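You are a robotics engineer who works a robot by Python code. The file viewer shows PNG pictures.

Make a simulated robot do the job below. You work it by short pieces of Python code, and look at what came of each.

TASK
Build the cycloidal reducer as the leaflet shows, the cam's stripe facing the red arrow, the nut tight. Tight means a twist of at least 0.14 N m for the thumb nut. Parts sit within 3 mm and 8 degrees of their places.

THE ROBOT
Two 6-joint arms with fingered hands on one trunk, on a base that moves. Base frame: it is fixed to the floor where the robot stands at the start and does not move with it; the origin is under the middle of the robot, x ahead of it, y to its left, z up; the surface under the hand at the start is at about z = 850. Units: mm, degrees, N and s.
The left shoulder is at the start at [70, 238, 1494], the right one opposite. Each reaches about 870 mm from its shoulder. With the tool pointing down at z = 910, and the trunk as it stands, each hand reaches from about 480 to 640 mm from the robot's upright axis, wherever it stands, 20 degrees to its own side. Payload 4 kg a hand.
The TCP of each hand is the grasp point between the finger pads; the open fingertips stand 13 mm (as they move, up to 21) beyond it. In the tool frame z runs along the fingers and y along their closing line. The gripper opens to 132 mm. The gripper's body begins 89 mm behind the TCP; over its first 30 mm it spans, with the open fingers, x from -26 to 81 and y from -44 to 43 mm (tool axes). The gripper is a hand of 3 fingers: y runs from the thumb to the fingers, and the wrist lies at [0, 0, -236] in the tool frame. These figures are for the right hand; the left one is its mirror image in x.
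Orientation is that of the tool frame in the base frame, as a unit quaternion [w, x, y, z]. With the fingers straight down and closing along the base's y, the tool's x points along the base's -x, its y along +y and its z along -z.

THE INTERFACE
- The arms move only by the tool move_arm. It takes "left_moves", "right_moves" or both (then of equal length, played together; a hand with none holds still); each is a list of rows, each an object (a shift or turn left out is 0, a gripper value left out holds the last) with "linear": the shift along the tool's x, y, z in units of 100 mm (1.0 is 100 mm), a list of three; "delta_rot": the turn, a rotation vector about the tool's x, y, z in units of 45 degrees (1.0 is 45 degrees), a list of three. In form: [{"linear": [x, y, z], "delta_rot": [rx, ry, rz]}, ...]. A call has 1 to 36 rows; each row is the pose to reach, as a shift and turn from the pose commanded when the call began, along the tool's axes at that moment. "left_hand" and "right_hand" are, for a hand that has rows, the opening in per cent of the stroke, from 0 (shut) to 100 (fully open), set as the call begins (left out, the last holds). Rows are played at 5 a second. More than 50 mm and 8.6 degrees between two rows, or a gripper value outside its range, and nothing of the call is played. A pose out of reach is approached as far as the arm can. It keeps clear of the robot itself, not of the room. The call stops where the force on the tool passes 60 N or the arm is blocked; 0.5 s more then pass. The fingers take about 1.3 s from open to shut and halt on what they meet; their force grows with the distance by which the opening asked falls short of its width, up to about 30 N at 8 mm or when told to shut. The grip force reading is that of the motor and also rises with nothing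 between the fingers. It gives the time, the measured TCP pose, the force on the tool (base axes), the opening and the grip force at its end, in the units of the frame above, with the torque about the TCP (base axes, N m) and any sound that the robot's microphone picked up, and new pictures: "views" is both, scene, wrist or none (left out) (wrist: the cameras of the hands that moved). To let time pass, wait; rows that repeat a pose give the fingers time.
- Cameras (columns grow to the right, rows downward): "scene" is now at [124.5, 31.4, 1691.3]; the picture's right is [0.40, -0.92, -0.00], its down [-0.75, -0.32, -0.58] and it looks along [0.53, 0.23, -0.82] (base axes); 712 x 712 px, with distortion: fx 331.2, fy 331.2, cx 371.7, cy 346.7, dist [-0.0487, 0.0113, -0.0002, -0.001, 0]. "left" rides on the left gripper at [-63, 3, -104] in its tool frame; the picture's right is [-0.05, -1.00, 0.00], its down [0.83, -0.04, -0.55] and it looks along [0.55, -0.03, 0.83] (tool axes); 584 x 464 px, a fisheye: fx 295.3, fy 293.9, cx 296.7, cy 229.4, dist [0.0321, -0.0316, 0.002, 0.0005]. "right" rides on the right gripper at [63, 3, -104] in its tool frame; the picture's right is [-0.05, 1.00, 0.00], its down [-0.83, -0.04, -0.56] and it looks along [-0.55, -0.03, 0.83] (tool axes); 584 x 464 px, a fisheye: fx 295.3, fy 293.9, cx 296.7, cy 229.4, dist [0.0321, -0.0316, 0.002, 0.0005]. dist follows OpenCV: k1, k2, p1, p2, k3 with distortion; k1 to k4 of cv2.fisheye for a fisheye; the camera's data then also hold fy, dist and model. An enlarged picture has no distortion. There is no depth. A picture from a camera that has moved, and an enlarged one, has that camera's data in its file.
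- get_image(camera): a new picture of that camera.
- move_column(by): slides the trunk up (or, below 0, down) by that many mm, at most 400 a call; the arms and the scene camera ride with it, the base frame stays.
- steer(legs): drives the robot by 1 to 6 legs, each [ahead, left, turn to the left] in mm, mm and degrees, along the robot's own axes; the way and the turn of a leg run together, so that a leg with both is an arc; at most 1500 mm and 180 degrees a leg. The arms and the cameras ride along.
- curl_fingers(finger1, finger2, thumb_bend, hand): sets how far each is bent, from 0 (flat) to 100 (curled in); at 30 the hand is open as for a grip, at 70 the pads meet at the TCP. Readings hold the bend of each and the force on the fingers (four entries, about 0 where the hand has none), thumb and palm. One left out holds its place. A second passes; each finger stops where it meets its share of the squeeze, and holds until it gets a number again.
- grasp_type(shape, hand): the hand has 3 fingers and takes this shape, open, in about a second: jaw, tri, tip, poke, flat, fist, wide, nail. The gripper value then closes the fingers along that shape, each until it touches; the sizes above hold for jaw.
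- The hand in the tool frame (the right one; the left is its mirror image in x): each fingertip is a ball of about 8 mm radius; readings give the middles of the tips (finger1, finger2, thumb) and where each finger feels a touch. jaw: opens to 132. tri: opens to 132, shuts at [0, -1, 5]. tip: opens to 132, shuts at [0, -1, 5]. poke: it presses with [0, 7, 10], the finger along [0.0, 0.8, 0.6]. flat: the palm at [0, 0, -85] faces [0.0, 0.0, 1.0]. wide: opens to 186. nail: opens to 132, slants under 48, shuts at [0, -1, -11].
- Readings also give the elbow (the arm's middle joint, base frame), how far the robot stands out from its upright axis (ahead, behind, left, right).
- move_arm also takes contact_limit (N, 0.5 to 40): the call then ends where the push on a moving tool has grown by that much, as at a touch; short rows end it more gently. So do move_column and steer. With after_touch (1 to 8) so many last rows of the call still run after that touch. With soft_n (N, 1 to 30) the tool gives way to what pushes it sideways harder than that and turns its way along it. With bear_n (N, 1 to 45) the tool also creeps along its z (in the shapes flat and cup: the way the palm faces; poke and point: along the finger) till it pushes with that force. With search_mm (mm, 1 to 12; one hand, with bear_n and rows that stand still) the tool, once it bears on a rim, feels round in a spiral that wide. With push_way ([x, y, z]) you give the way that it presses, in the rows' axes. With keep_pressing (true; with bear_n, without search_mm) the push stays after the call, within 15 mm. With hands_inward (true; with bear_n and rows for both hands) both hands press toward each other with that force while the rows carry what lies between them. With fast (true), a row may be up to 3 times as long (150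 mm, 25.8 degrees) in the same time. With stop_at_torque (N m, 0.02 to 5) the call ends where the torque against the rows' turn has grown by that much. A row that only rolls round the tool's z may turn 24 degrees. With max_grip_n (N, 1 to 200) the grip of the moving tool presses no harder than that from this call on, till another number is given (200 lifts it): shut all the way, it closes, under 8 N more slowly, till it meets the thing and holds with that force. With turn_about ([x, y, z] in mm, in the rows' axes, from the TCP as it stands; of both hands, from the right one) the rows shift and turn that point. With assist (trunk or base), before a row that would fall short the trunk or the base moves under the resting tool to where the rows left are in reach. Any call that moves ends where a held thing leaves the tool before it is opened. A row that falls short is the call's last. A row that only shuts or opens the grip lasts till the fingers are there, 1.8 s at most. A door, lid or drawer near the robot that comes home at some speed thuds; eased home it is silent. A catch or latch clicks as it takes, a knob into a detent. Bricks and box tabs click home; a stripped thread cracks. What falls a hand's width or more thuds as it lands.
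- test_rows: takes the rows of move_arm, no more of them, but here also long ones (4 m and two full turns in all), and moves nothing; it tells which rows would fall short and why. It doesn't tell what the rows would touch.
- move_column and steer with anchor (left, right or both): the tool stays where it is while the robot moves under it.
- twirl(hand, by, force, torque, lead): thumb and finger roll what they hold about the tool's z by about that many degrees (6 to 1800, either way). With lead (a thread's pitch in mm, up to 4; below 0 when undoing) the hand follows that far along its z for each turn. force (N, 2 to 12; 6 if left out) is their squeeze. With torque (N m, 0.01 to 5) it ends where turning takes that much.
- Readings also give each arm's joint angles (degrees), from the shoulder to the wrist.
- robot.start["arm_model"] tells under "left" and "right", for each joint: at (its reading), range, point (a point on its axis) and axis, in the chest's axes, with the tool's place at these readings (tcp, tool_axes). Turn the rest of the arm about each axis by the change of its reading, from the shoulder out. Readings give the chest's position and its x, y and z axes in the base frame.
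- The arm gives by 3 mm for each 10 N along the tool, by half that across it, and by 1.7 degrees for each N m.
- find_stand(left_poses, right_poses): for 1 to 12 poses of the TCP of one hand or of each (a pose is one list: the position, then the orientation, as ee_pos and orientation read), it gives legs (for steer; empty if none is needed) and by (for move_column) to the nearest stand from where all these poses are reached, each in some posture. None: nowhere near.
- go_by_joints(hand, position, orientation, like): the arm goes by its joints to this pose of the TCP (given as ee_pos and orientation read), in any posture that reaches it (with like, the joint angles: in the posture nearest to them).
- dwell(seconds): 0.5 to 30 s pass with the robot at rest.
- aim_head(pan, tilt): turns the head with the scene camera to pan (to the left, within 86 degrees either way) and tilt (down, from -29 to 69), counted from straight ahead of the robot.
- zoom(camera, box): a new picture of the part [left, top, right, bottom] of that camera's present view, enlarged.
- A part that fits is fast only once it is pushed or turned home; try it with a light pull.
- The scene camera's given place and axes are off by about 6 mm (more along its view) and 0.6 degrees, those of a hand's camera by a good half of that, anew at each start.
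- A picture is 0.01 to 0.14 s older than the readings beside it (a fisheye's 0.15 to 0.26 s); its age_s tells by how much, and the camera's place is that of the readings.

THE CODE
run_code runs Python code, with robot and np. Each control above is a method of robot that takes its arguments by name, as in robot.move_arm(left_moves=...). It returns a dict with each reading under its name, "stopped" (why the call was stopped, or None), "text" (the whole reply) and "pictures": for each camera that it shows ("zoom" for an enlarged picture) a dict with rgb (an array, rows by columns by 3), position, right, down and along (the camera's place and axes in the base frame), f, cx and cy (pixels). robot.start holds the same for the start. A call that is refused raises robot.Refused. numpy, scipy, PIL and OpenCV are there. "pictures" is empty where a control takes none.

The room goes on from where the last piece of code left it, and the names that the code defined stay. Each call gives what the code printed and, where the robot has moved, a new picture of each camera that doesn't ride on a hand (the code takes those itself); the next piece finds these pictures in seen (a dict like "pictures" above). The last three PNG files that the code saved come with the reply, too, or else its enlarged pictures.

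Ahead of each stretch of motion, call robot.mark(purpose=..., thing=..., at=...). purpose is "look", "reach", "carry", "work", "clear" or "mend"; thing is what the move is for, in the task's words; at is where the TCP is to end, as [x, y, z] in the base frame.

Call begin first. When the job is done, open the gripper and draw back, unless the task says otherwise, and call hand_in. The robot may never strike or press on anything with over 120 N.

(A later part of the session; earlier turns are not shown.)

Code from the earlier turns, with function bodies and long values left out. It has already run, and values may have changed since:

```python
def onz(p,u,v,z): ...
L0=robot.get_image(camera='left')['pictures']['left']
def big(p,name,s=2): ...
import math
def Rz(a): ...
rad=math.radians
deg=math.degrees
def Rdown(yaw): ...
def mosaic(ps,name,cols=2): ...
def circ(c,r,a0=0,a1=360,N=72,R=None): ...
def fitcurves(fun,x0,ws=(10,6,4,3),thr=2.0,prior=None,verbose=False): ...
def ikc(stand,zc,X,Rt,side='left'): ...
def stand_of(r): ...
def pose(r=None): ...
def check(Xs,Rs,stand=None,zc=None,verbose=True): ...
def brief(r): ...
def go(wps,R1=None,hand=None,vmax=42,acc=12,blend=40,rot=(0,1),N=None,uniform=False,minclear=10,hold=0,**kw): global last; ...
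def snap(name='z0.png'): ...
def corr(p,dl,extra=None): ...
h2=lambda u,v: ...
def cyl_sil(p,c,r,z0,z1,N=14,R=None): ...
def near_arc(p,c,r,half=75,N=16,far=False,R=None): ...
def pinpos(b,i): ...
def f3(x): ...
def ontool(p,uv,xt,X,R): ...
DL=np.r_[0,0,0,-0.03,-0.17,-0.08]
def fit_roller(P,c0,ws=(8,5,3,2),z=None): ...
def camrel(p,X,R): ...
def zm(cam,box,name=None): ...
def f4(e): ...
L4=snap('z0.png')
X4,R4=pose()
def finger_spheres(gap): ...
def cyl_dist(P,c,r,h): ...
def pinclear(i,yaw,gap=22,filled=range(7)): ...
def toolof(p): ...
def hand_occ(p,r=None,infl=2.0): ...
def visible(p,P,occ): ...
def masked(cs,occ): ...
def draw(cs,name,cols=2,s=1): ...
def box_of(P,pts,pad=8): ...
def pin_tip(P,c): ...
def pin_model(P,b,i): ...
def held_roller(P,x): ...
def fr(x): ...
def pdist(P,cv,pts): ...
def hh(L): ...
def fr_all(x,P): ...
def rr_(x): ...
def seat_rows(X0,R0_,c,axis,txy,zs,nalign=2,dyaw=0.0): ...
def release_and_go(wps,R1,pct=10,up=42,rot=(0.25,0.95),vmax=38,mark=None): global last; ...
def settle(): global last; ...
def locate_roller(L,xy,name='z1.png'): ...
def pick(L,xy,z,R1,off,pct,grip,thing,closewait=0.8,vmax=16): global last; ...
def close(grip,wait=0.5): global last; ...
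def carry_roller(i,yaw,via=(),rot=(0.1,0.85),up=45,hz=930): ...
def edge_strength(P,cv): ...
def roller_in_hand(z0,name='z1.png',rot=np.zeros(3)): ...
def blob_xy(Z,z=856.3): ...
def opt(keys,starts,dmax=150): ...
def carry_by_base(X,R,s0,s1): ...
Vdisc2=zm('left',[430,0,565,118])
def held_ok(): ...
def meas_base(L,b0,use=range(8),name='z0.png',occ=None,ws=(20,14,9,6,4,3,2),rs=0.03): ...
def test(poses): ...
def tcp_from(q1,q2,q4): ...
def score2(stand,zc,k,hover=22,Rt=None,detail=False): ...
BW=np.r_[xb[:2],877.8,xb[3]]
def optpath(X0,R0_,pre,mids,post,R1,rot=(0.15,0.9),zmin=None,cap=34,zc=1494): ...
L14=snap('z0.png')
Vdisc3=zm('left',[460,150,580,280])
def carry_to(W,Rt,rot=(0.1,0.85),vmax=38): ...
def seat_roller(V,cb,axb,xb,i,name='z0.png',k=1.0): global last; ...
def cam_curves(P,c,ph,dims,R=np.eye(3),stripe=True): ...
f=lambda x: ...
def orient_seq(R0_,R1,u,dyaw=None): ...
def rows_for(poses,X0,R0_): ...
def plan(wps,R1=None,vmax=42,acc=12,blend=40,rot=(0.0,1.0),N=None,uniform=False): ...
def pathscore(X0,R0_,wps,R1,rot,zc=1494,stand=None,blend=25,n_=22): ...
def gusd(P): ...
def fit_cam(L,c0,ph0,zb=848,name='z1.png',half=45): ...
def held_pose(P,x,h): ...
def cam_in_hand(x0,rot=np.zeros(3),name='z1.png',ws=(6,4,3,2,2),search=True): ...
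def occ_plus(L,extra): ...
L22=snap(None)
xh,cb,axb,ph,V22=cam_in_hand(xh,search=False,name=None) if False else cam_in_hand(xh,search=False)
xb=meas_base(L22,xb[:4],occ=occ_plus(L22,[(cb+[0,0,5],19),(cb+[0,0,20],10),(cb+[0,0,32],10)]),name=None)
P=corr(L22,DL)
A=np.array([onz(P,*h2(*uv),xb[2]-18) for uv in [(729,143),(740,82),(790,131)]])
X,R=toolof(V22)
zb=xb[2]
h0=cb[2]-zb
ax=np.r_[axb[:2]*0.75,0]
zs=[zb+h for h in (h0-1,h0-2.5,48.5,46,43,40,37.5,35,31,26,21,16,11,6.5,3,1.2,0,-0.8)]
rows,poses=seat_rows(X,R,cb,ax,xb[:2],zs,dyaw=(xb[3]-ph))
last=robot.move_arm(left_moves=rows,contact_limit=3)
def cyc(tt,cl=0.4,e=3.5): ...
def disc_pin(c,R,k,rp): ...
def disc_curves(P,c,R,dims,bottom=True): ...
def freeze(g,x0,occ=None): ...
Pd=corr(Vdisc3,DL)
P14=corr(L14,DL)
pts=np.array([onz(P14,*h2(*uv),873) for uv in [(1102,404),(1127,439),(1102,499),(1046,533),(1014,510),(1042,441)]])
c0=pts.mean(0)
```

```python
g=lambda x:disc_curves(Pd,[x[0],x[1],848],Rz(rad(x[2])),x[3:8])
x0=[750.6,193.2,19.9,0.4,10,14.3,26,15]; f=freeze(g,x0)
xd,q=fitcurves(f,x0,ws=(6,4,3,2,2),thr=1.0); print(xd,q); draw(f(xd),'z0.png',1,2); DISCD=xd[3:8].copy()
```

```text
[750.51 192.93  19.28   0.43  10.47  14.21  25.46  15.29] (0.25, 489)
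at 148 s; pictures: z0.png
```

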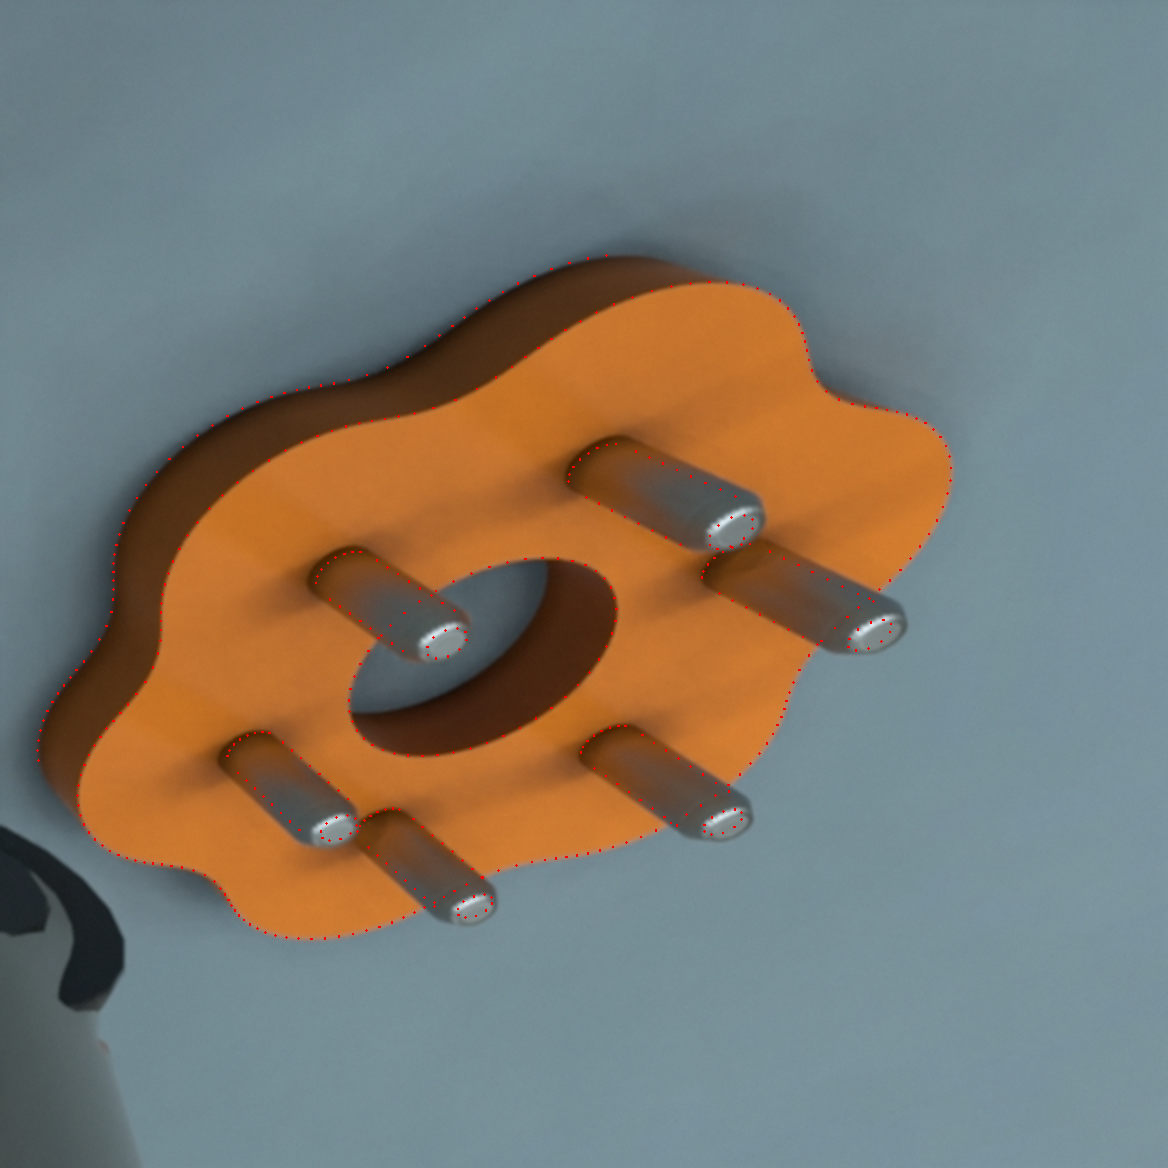

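```python
X0_,R0_=pose(robot.start)
for nm,uv,xt in [('f dist',(238,381),-21.5),('f mid',(195,485),-22),('t dist',(953,460),-9.5),('t mid',(968,553),-10)]: print(nm,'open',ontool(L0,h2(*uv),xt,X0_,R0_))
for nm,uv,xt in [('f dist',(480,368),-21.5),('f mid',(342,452),-22),('t dist',(728,444),-9.5),('t mid',(877,526),-10)]: print(nm,'shut',ontool(L4,h2(*uv),xt,X4,R4))
def finger_sph(ya,yb,yt):
    S=[]
    for x,a,sg in ((-12,ya,1),(12,yb,1),(0,yt,-1)):
        dj=np.interp(a,[7.5,22.6,74],[21.5,34,72]) if sg>0 else np.interp(a,[11,24.8,75],[24.5,34,72]); mj=np.interp(a,[7.5,22.6,74],[37,44.4,60]) if sg>0 else np.interp(a,[11,24.8,75],[44,50,65])
        tip=np.array([x,sg*a,5.]); d_=np.array([x,sg*dj,-18.]); m_=np.array([x,sg*mj,-44.])
        for s in np.linspace(0,1,7): S.append((tip+(d_-tip)*s,8.3+2*(s==1)))
        for s in (.33,.66,1): S.append((d_+(m_-d_)*s,9+3*(s==1)))
    return np.array([s[0] for s in S]),np.array([s[1] for s in S])
def asm_clear(X,R,S,rr):
    P=S@R.T+X; d=[]
    for j in range(7): d+= [(cyl_dist(P,pinpos(BW,j),3,28)-rr).min(),(cyl_dist(P,pinpos(BW,j),7,16.5)-rr).min()]
    return min(d)
dc=np.array(BW[:3])+3.5*np.array([math.cos(rad(BW[3])),math.sin(rad(BW[3])),0])
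for v,y0,cx in ((1,8.75,6.1),(2,36.55,-6.1)):
    for k in range(-3,2):
        yaw=y0+60*k; R=Rdown(yaw); X=dc+[0,0,26.5]-R@np.array([cx,0,0]); ya,yb=(28.7,35.8) if v==1 else (35.8,28.7)
        print(v,round(yaw,1),'held',round(asm_clear(X,R,*finger_sph(ya,yb,35.8)),1),'open',round(asm_clear(X,R,*finger_sph(38.5,38.5,39.5)),1),'q',np.round(ikc(stand_of(last),1493,X+[0,0,50],R)[0]))
```

```text
f dist open [-21.5   63.14 -21.11]
f mid open [-22.    52.71 -51.47]
t dist open [ -9.5  -69.86 -17.71]
t mid open [-10.   -56.94 -45.51]
f dist shut [-21.5   21.65 -15.63]
f mid shut [-22.    35.56 -43.18]
t dist shut [ -9.5  -21.65 -16.8 ]
t mid shut [-10.   -41.59 -39.61]
1 -171.2 held 1.1 open -6.9 q [  1.  -6.   0.  97.  -6. -98. -57.]
1 -111.2 held 2.7 open -3.5 q [  2.  -6.   0.  96.  -7. -98.   3.]
1 -51.2 held 2.8 open 0.5 q [  3.  -6.   0.  95.  -6. -98.  63.]
1 8.8 held 3.1 open 1.1 q [  3.  -5.   0.  95.  -5. -98. 123.]
1 68.8 held 4.3 open -0.9 q [   2.   -4.    0.   96.   -4.  -98. -177.]
2 -143.4 held 3.1 open 1.1 q [  2.  -4.   0.  96.  -4. -98. -29.]
2 -83.5 held 2.8 open 0.5 q [  1.  -4.   0.  97.  -5. -98.  31.]
2 -23.5 held 2.7 open -3.5 q [  1.  -6.   0.  97.  -6. -98.  91.]
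2 36.5 held 1.1 open -6.9 q [  1.  -6.   0.  97.  -6. -98. 151.]
2 96.5 held 2.2 open -4.7 q [   2.   -6.    0.   96.   -6.  -98. -149.]
at 148 s; pictures: none, as the robot has not moved
```

```python
DOFF=np.array([-6.1+1.3,-0.4,0]); Rt=Rdown(-86.9); tg=np.array([750.8,195,875])-Rt@DOFF
X,R=pose(); rot=(0.2,0.95)
W=optpath(X,R,[X+[0,0,42]],[(665,-20,962),(715,110,940)],[tg+[0,0,30]],Rt,zmin=[948,905],zc=1493,cap=36,rot=rot)
rows,Xs,Rs=plan(W,Rt,38,9,20,rot); cl,mm=check(Xs,Rs); tx=robot.test_rows(left_moves=rows+rows_for([(tg-[0,0,3],Rt)],X,R))['text']; print(tx.split('\n')[0]); assert 'every row' in tx and cl>25
print(ikc(stand_of(last),1493,tg,Rt))
release_and_go(W[1:],Rt,pct=14,up=42,rot=rot,mark=('cam','disc',tg))
settle(); L24=snap('z0.png')
def fit_disc(L,x0,zb=848,name='z1.png'):
    P0=corr(L,DL); Z=zm('left',box_of(P0,circ([x0[0],x0[1],zb+5],50),6)); P=corr(Z,DL); occ=hand_occ(L,infl=1)
    g=lambda x:disc_curves(P,[x[0],x[1],x[3]],Rz(rad(x[2])),DISCD); x=np.r_[x0[:3],zb]
    for ws in ((16,10,6),(4,3,2)):
        f=freeze(g,x,occ); x,q=fitcurves(f,x,ws=ws,thr=1.0,prior=lambda x:[(x[3]-zb)/0.15])
    draw(f(x),name,1,2); print('disc',x,q); return x
xdd=fit_disc(L24,[750.8,195,19.3])
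S24=zm('scene',[315,385,390,460],'z2.png')
```

```text
via [[642.0, 26.0, 961.0], [673.0, 96.0, 953.0]] len 376 scores [40, 39, 43, 61, 56, 49, 44, 40, 37, 36, 36, 36, 38, 42, 44, 45, 46, 48, 50, 52, 54, 57]
  rows 14 clear 35 (13, array([654.,  53., 958.])) joint margin 5.5 q end [  5.  38.   0.  65.  40. -75.  12.] min elbow 65 max dq 8.2
every row is in reach
(array([  8.05,  34.97,   0.  ,  56.47,  36.97, -70.64,   8.4 ]), np.float64(44.931226420969224), 15, array([ 460.48,  209.22, 1237.86]))
  rows 14 clear 35 (13, array([654.,  53., 958.])) joint margin 5.5 q end [  5.  38.   0.  65.  40. -75.  12.] min elbow 65 max dq 8.2
t 149.0 pos [ 636.2 -103.   908.4] yaw -125.6 tilt [ 1.14 -1.47] F [1.1, 0.7, -0.6] T [-0.02, 0.0, 0.0] gap 17.9 grip 0.1 ff [0.0, 0.0, 0.1, 0.1, 0.0, 0.0] tips [[-12.6, 18.0, 5.4], [11.7, 16.9, 4.8], [-0.2, -18.1, 3.9]] zc 1492.9  
   | left_mean force: [0.08, 0.04, 0.54]
   | right_mean force: [-0.07, -0.12, -0.13]
   | left joints allow a turn about the tool's z of: [160.0, -180.0]
t 153.0 pos [751.3 198.8 903.5] yaw -86.9 tilt [ 0.08 -0.08] F [0.1, -0.7, 0.2] T [0.0, 0.02, 0.04] gap 19.2 grip 0.0 ff [0.1, 0.0, 0.1, 0.1, 0.0, 0.1] tips [[-12.1, 17.7, 5.0], [11.7, 16.9, 4.8], [-0.2, -18.1, 3.9]] zc 1492.6  
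   | left joints allow a turn about the tool's z of: [180.0, -160.0]
disc [749.89 195.97  19.33 847.2 ] (0.31, 347)
at 154 s; pictures: scene, z0.png, z1.png, z2.png
```

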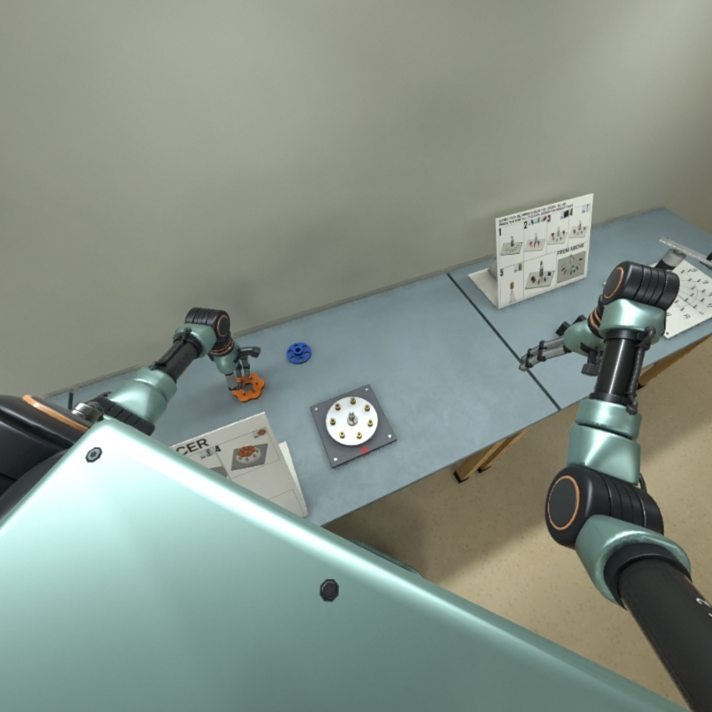

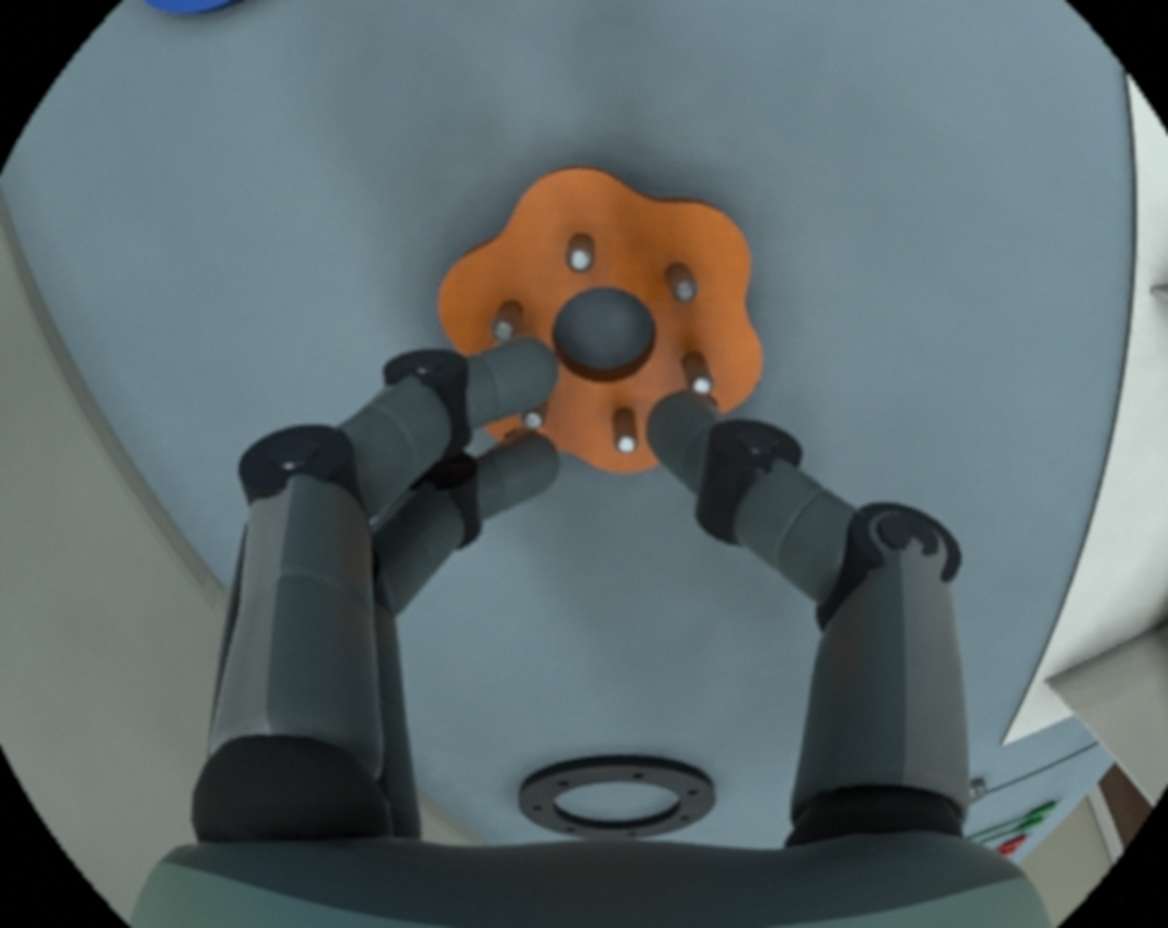

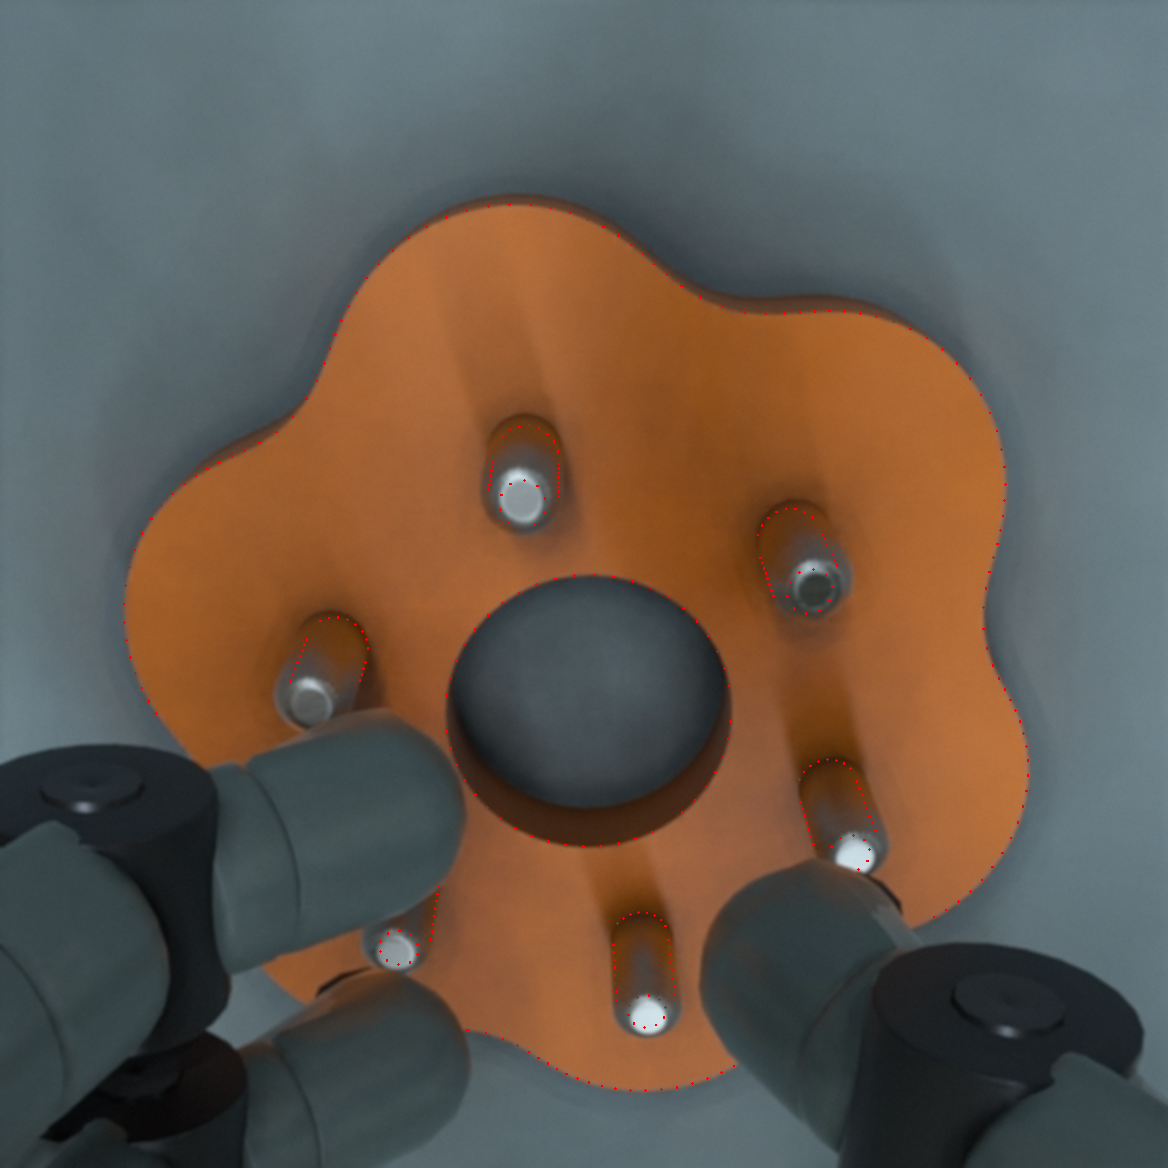

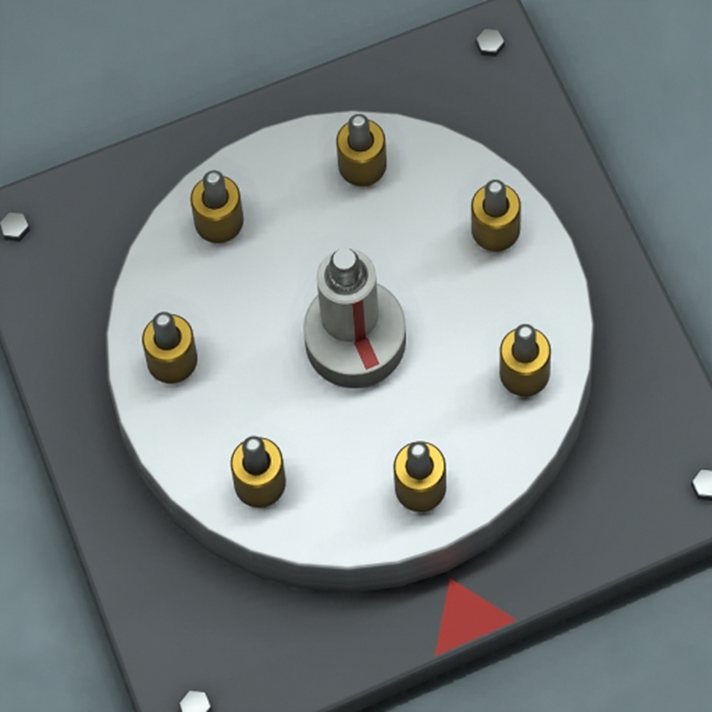

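```python
import inspect
print(pose())
print(last['text'])
```

```text
(array([751.3, 198.7, 903.3]), array([[-0.05,  1.  ,  0.  ],
       [ 1.  ,  0.05,  0.  ],
       [ 0.  ,  0.  , -1.  ]]))
time_s: 153.6
left_ee_pos: [751.3, 198.7, 903.3]
left_orientation: [0.0, 0.688, 0.726, 0.0]
left_force: [0.5, -0.1, 0.2]
left_mean force: [0.01, -0.07, 0.2]
left_wrist_torque: [0.01, -0.03, -0.03]
left_finger_gap: 19.2
left_gripper_force: 0.0
left_shape: jaw
left_bend: [64.0, 65.0, 64.0]
left_finger forces: [0.0, 0.0, 0.1, 0.0, 0.0, 0.1]
left_fingertips: [[-12.1, 17.7, 5.0], [11.7, 16.9, 4.8], [-0.2, -18.1, 3.9]]
left_joint angles: [4.4, 38.5, 0.0, 65.1, 40.1, -74.8, 12.1]
left_elbow: [452.0, 226.6, 1244.8]
right_ee_pos: [616.0, -538.5, 1136.3]
right_orientation: [0.0, 0.215, 0.977, -0.001]
right_force: [-0.1, 1.0, 0.3]
right_mean force: [0.22, -0.19, 0.04]
right_wrist_torque: [-0.01, -0.02, 0.0]
right_finger_gap: 131.9
right_gripper_force: 0.0
right_shape: jaw
right_bend: [30.0, 30.0, 30.0]
right_finger forces: [0.0, 0.0, 0.1, 0.1, 0.1, 0.1]
right_fingertips: [[11.8, 74.2, 5.1], [-12.2, 74.5, 5.3], [-0.3, -74.9, 4.1]]
right_joint angles: [38.6, -6.8, 0.0, 77.0, -5.9, -115.6, -88.3]
right_elbow: [337.6, -426.2, 1262.4]
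trunk travel left (down, up): [-940.0, 0.0]
robot x, y, heading: [159.3, -116.2, -24.9]
stands out: [632.0, 265.0, 584.0, 297.0]
chest position: [163.4, -120.5, 1492.6]
chest axes: [[0.9072, -0.4207, -0.0026], [0.4207, 0.9072, -0.0011], [0.0028, -0.0001, 1.0]]
head pan, tilt: [23.4, 54.5]
at 154 s; pictures: none, as the robot has not moved
```

```python
from PIL import Image
Image.fromarray(L24['rgb']).resize((1168,928),Image.LANCZOS).save('a.png')
x_=fit_disc(L24,xdd,847.2,'b.png')
print(xdd,DOFF,DISCD,DL)
```

```text
disc [749.92 195.96  19.34 847.21] (0.26, 347)
[749.89 195.97  19.33 847.2 ] [-4.8 -0.4  0. ] [ 0.43 10.47 14.21 25.46 15.29] [ 0.    0.    0.   -0.03 -0.17 -0.08]
at 154 s; pictures: a.png, b.png
```

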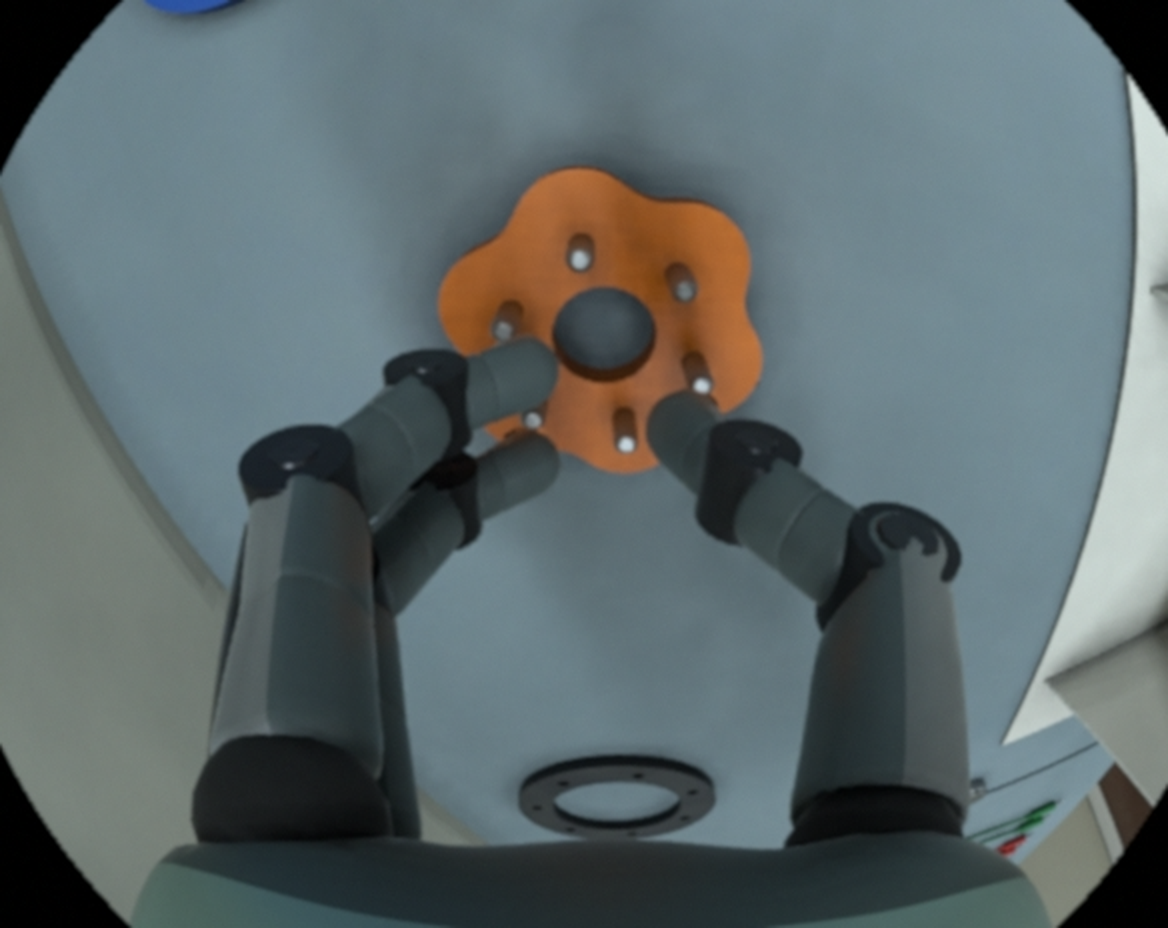

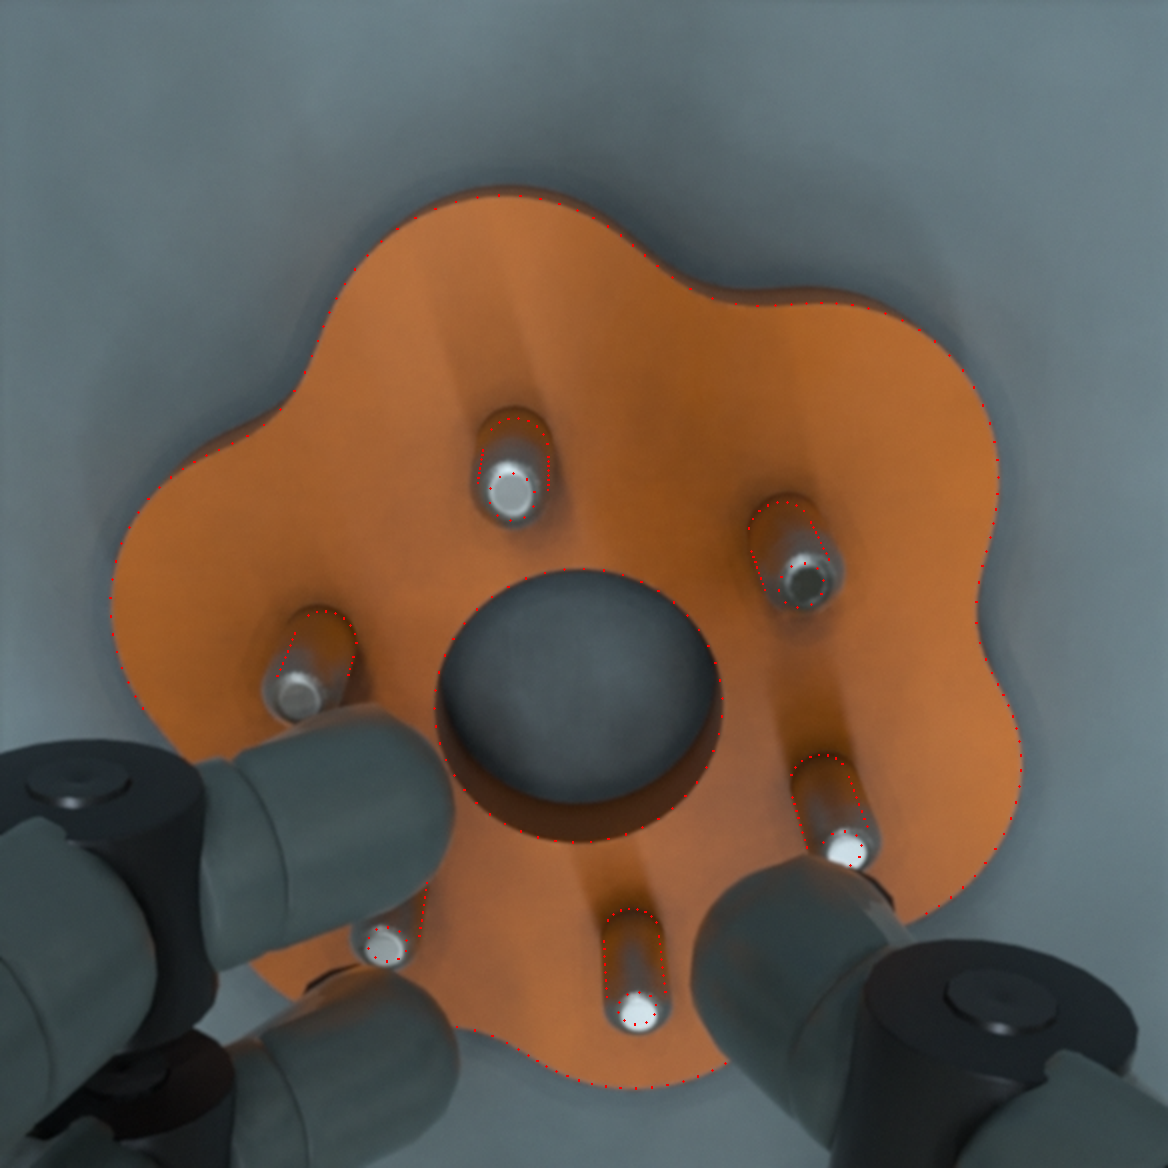

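```python
Xc,Rc=toolof(L24); Xr,_=pose(); R1=Rdown(-86.9)
tgt=np.r_[xdd[:2],874.6]-R1@np.array(DOFF); t2=tgt+(Xr-Xc); print(tgt,t2)
robot.mark(purpose='reach',thing='orange cycloidal disc',at=[float(v) for v in tgt])
dz=Xr[2]-t2[2]
go([t2+[0,0,dz*0.6],t2],R1,hand=49,vmax=8,acc=3,blend=10,rot=(0,0.6),minclear=8)
L25=snap('a.png')
```

```text
[750.03 200.78 874.6 ] [749.67 199.98 874.26]
  rows 7 clear 44 (15, array([750., 200., 874.])) joint margin 40.4 q end [  8.  35.   0.  57.  37. -71.   9.] min elbow 57 max dq 1.7
t 155.4 pos [750.7 200.4 874. ] yaw -86.9 tilt [ 0.08 -0.08] F [0.1, 0.1, 1.4] T [-0.02, -0.04, 0.01] gap 63.7 grip 0.0 ff [0.9, 0.0, 0.0, 0.0, 0.1, 0.0] tips [[-11.2, 39.8, 5.1], [11.5, 40.3, 4.6], [0.2, -41.0, 3.2]] zc 1492.6  
   | left_touch: [[-9.6, 39.6, 14.8], -, -]
   | left joints allow a turn about the tool's z of: [180.0, -160.0]
at 155 s; pictures: scene, a.png
```

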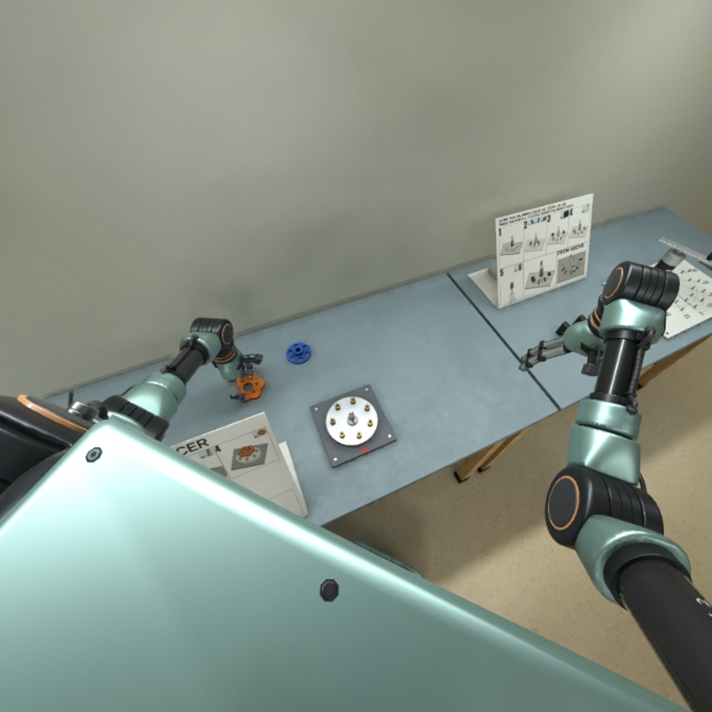

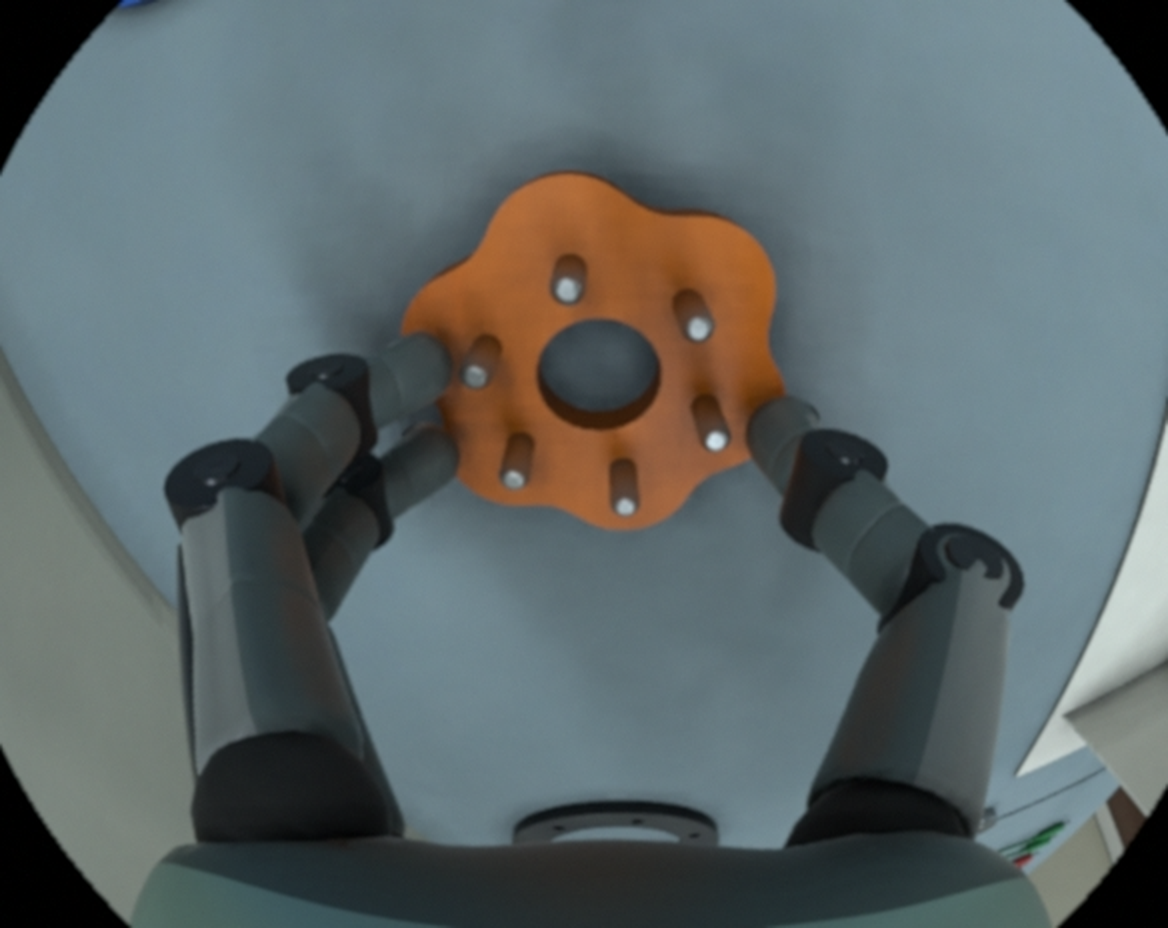

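```python
DISCD=np.array([0.43,10.47,14.21,26.0,15.5])
x_=fit_disc(L25,xdd,847.2,'b.png')
Xc,Rc=toolof(L25); print(Xc)
for k in range(6):
    p=disc_pin(np.r_[x_[:2],870],Rz(rad(x_[2])),k,26); print(k,Rc.T@(p-Xc))
```

```text
disc [750.01 197.29  19.36 846.77] (0.33, 398)
[750.   202.23 874.05]
0 [13.9  17.68  4.02]
1 [20.03 -7.58  3.96]
2 [  1.2  -25.52   4.01]
3 [-23.74 -18.19   4.12]
4 [-29.86   7.08   4.18]
5 [-11.04  25.01   4.13]
at 155 s; pictures: b.png
```

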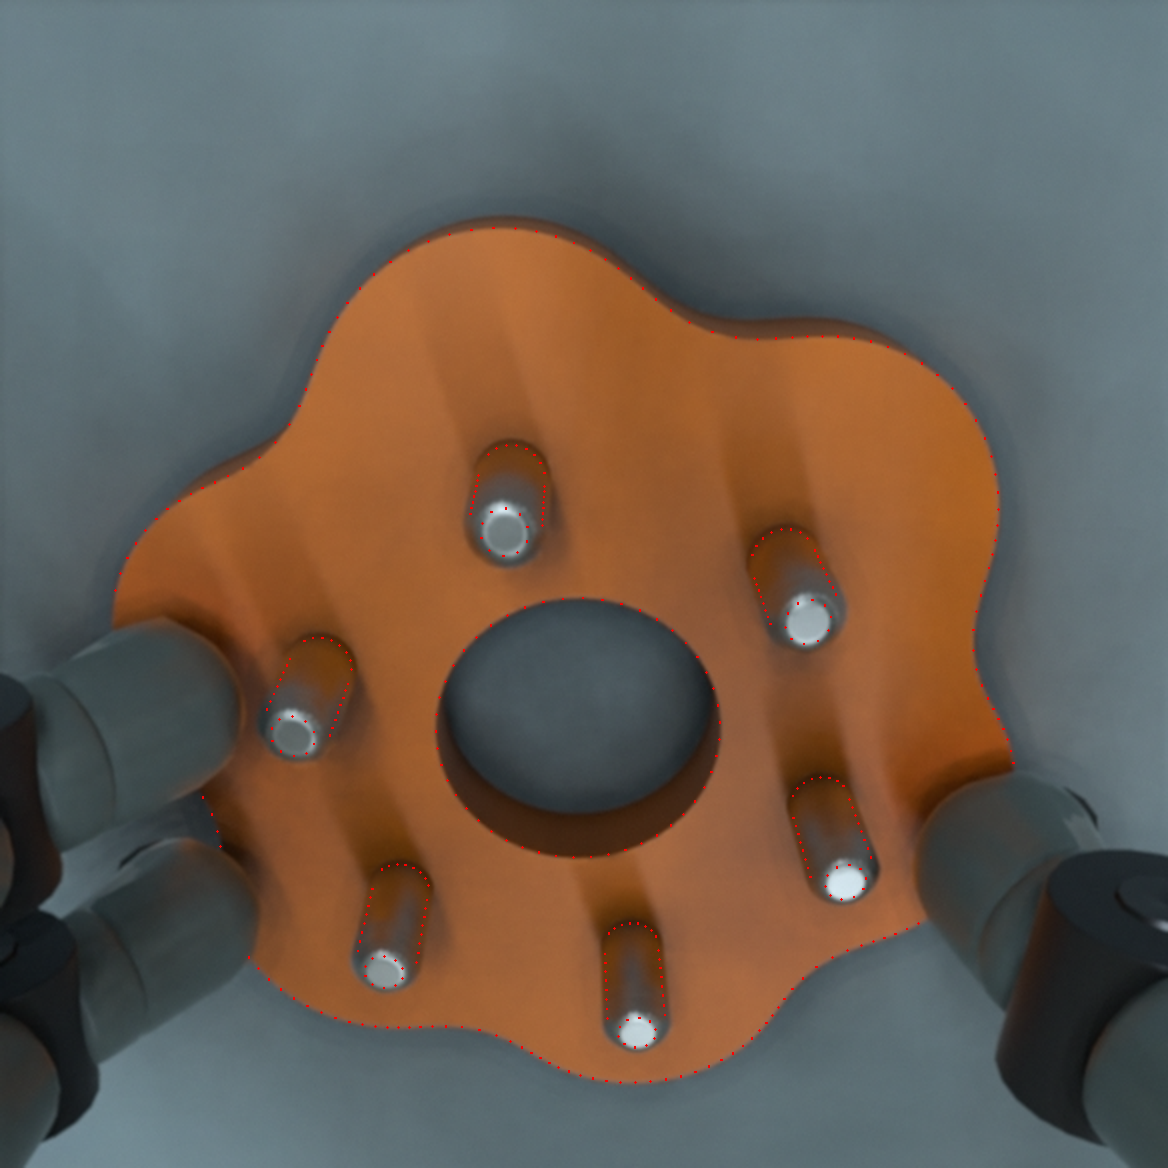

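```python
last=robot.move_arm(left_moves=[{'linear':[0,0,-0.007],'delta_rot':[0,0,0]}],left_hand=0,max_grip_n=7); brief(last)
last=robot.dwell(seconds=0.5); brief(last)
L26=snap('a.png')
x_=fit_disc(L26,x_,846.8,'b.png')
Xc,Rc=toolof(L26); print(Xc)
for k in range(6):
    p=disc_pin(np.r_[x_[:2],870],Rz(rad(x_[2])),k,26); print(k,Rc.T@(p-Xc))
```

```text
t 156.7 pos [749.2 200.2 874.8] yaw -86.9 tilt [0. 0.] F [0.6, 0.0, -0.3] T [0.02, 0.02, 0.03] gap 42.0 grip 7.0 ff [0.0, 0.1, 0.1, 0.1, 0.3, 0.1] tips [[-12.4, 27.5, 3.4], [11.3, 27.9, 4.7], [0.2, -27.2, 2.8]] zc 1492.6  
   | left_touch: [-, -, [-1.1, -19.9, 2.8]]
   | left joints allow a turn about the tool's z of: [180.0, -160.0]
t 157.2 pos [749.4 200.1 874.7] yaw -86.9 tilt [0. 0.] F [-0.3, 0.6, 0.3] T [-0.03, 0.02, -0.04] gap 31.7 grip 7.3 ff [0.0, 1.1, 0.0, 0.0, 1.3, 0.0] tips [[-12.2, 20.6, 4.2], [12.2, 23.9, 3.8], [0.1, -20.4, 3.4]] zc 1492.6  
   | left_mean force: [-0.6, -0.06, 0.02]
   | left_touch: [-, [12.3, 17.0, 3.6], [-0.9, -13.0, 2.4]]
   | right_mean force: [-0.1, -0.26, -0.35]
disc [751.1  198.8   18.78 842.68] (1.15, 146)
[750.   202.44 874.57]
0 [14.96 19.03  4.52]
1 [21.34 -6.17  4.48]
2 [  2.7  -24.3    4.54]
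3 [-22.32 -17.23   4.64]
4 [-28.7    7.98   4.68]
5 [-10.06  26.11   4.62]
at 157 s; pictures: scene, a.png, b.png
```

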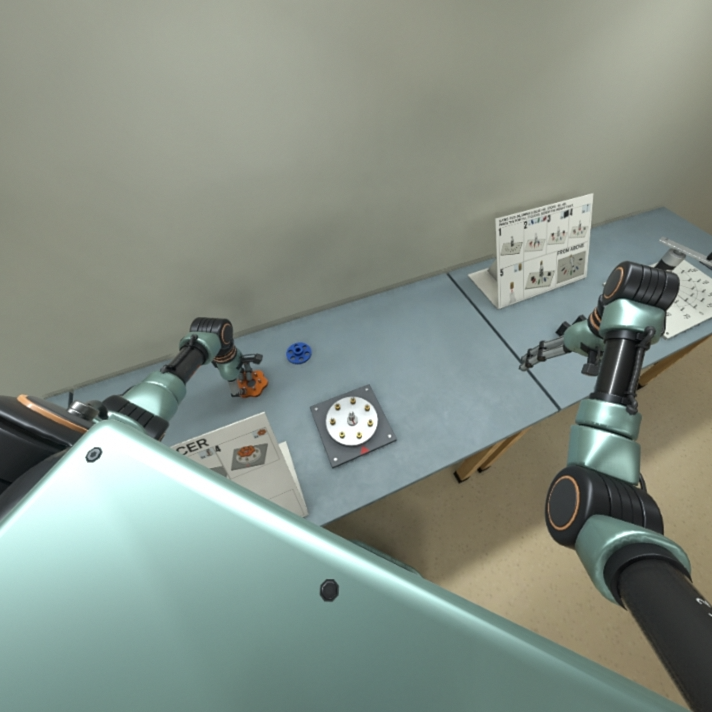

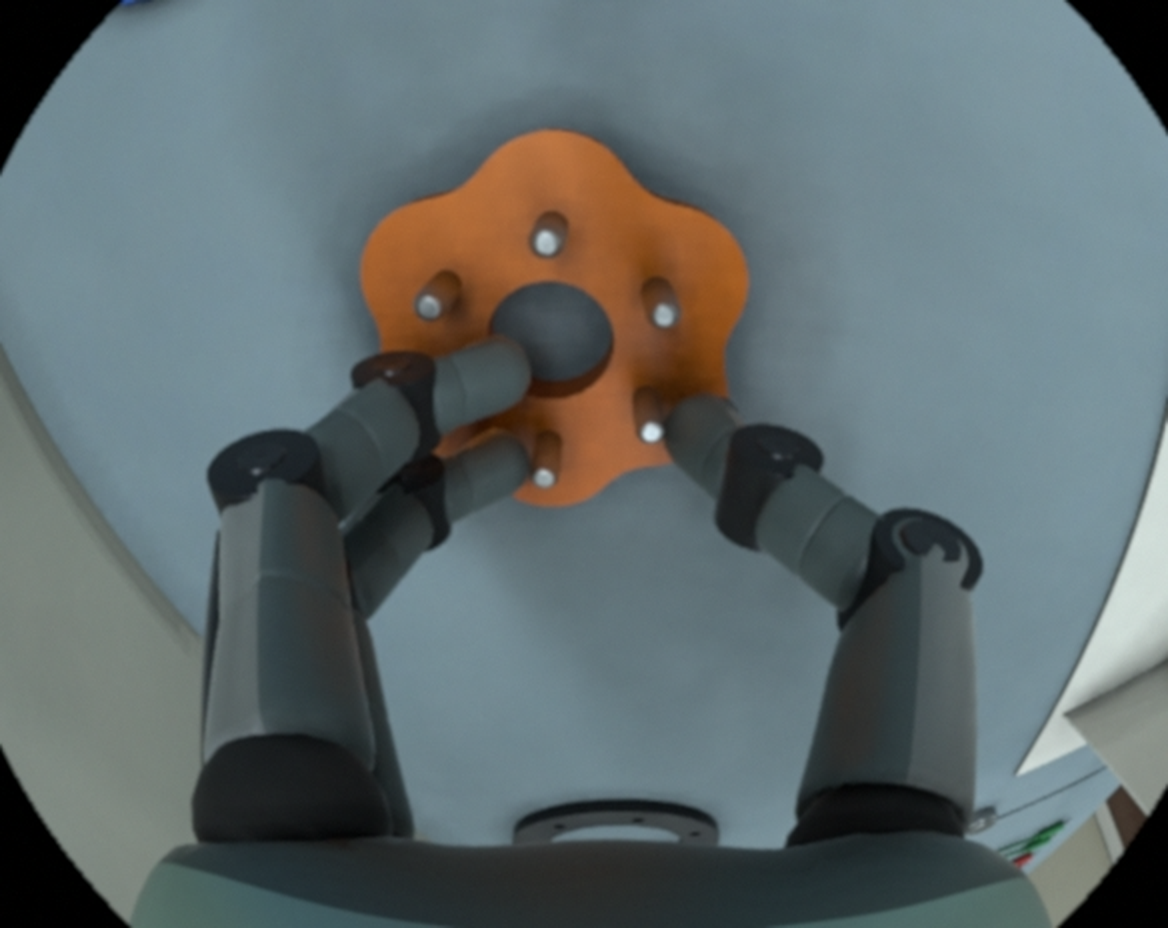

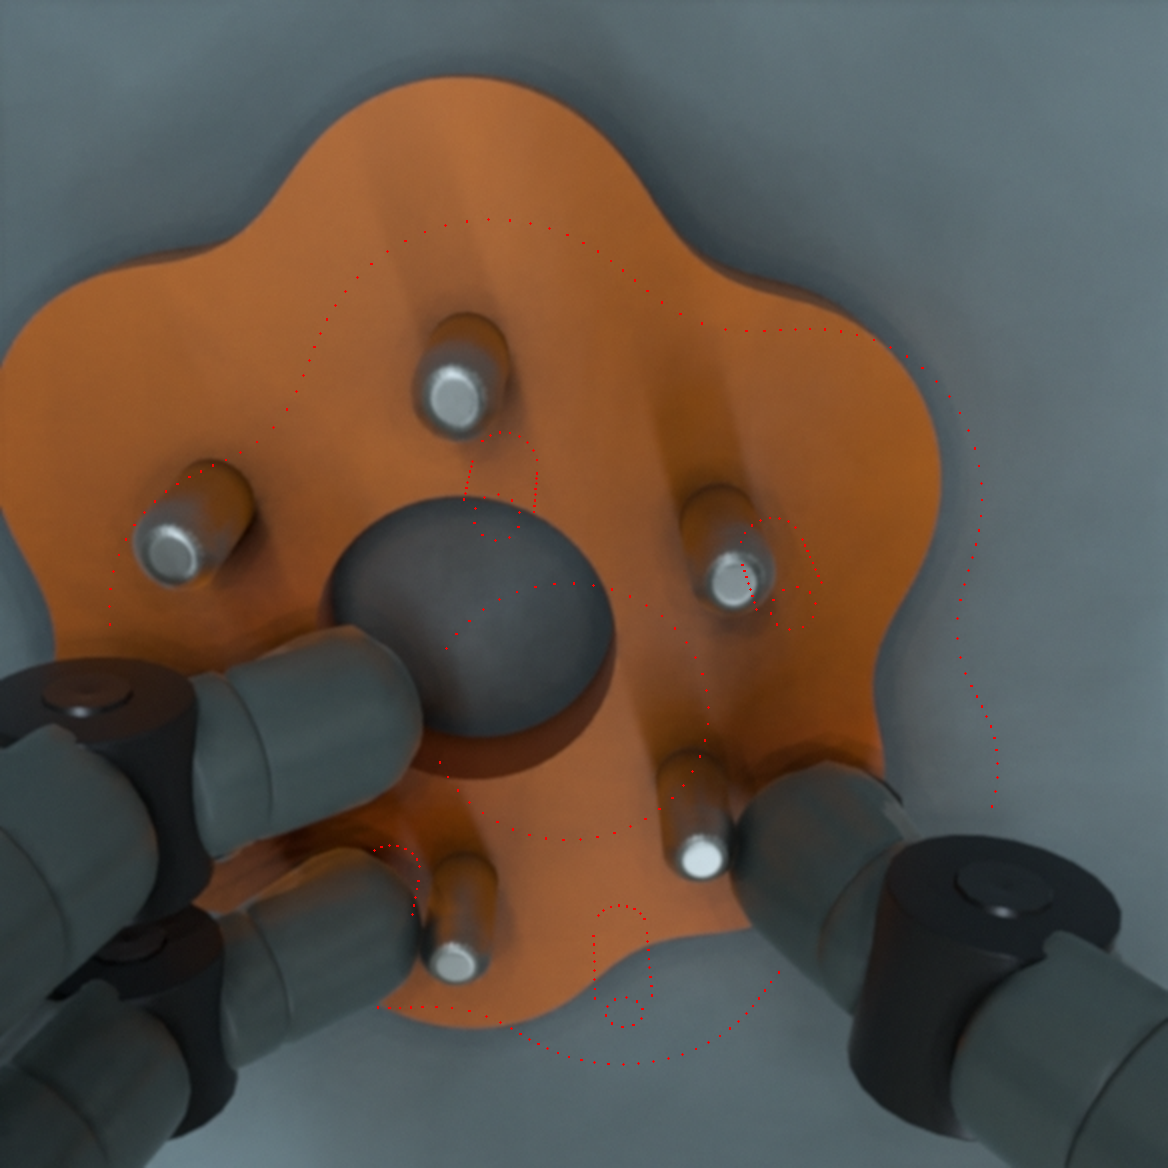

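```python
r_=robot.get_image(camera='left'); L27=r_['pictures']['left']; print(r_['text'])
big(L27,'a.png')
P=corr(L27,DL)
c=onz(P,np.array([[551/2,338/2]]),857.2); print(c)
pp=onz(P,np.array([[546,241],[664,314],[651,432],[544,477],[428,306]])/2,873.0); print(pp, pp-c)
print([deg(math.atan2(*(p-c[0])[[1,0]])) for p in pp])
```

```text
taken
Traceback (most recent call last):
  File "code98", line 5, in <module>
    c=onz(P,np.array([[551/2,338/2]]),857.2); print(c)
TypeError: onz() missing 1 required positional argument: 'z'
at 157 s; pictures: a.png
```

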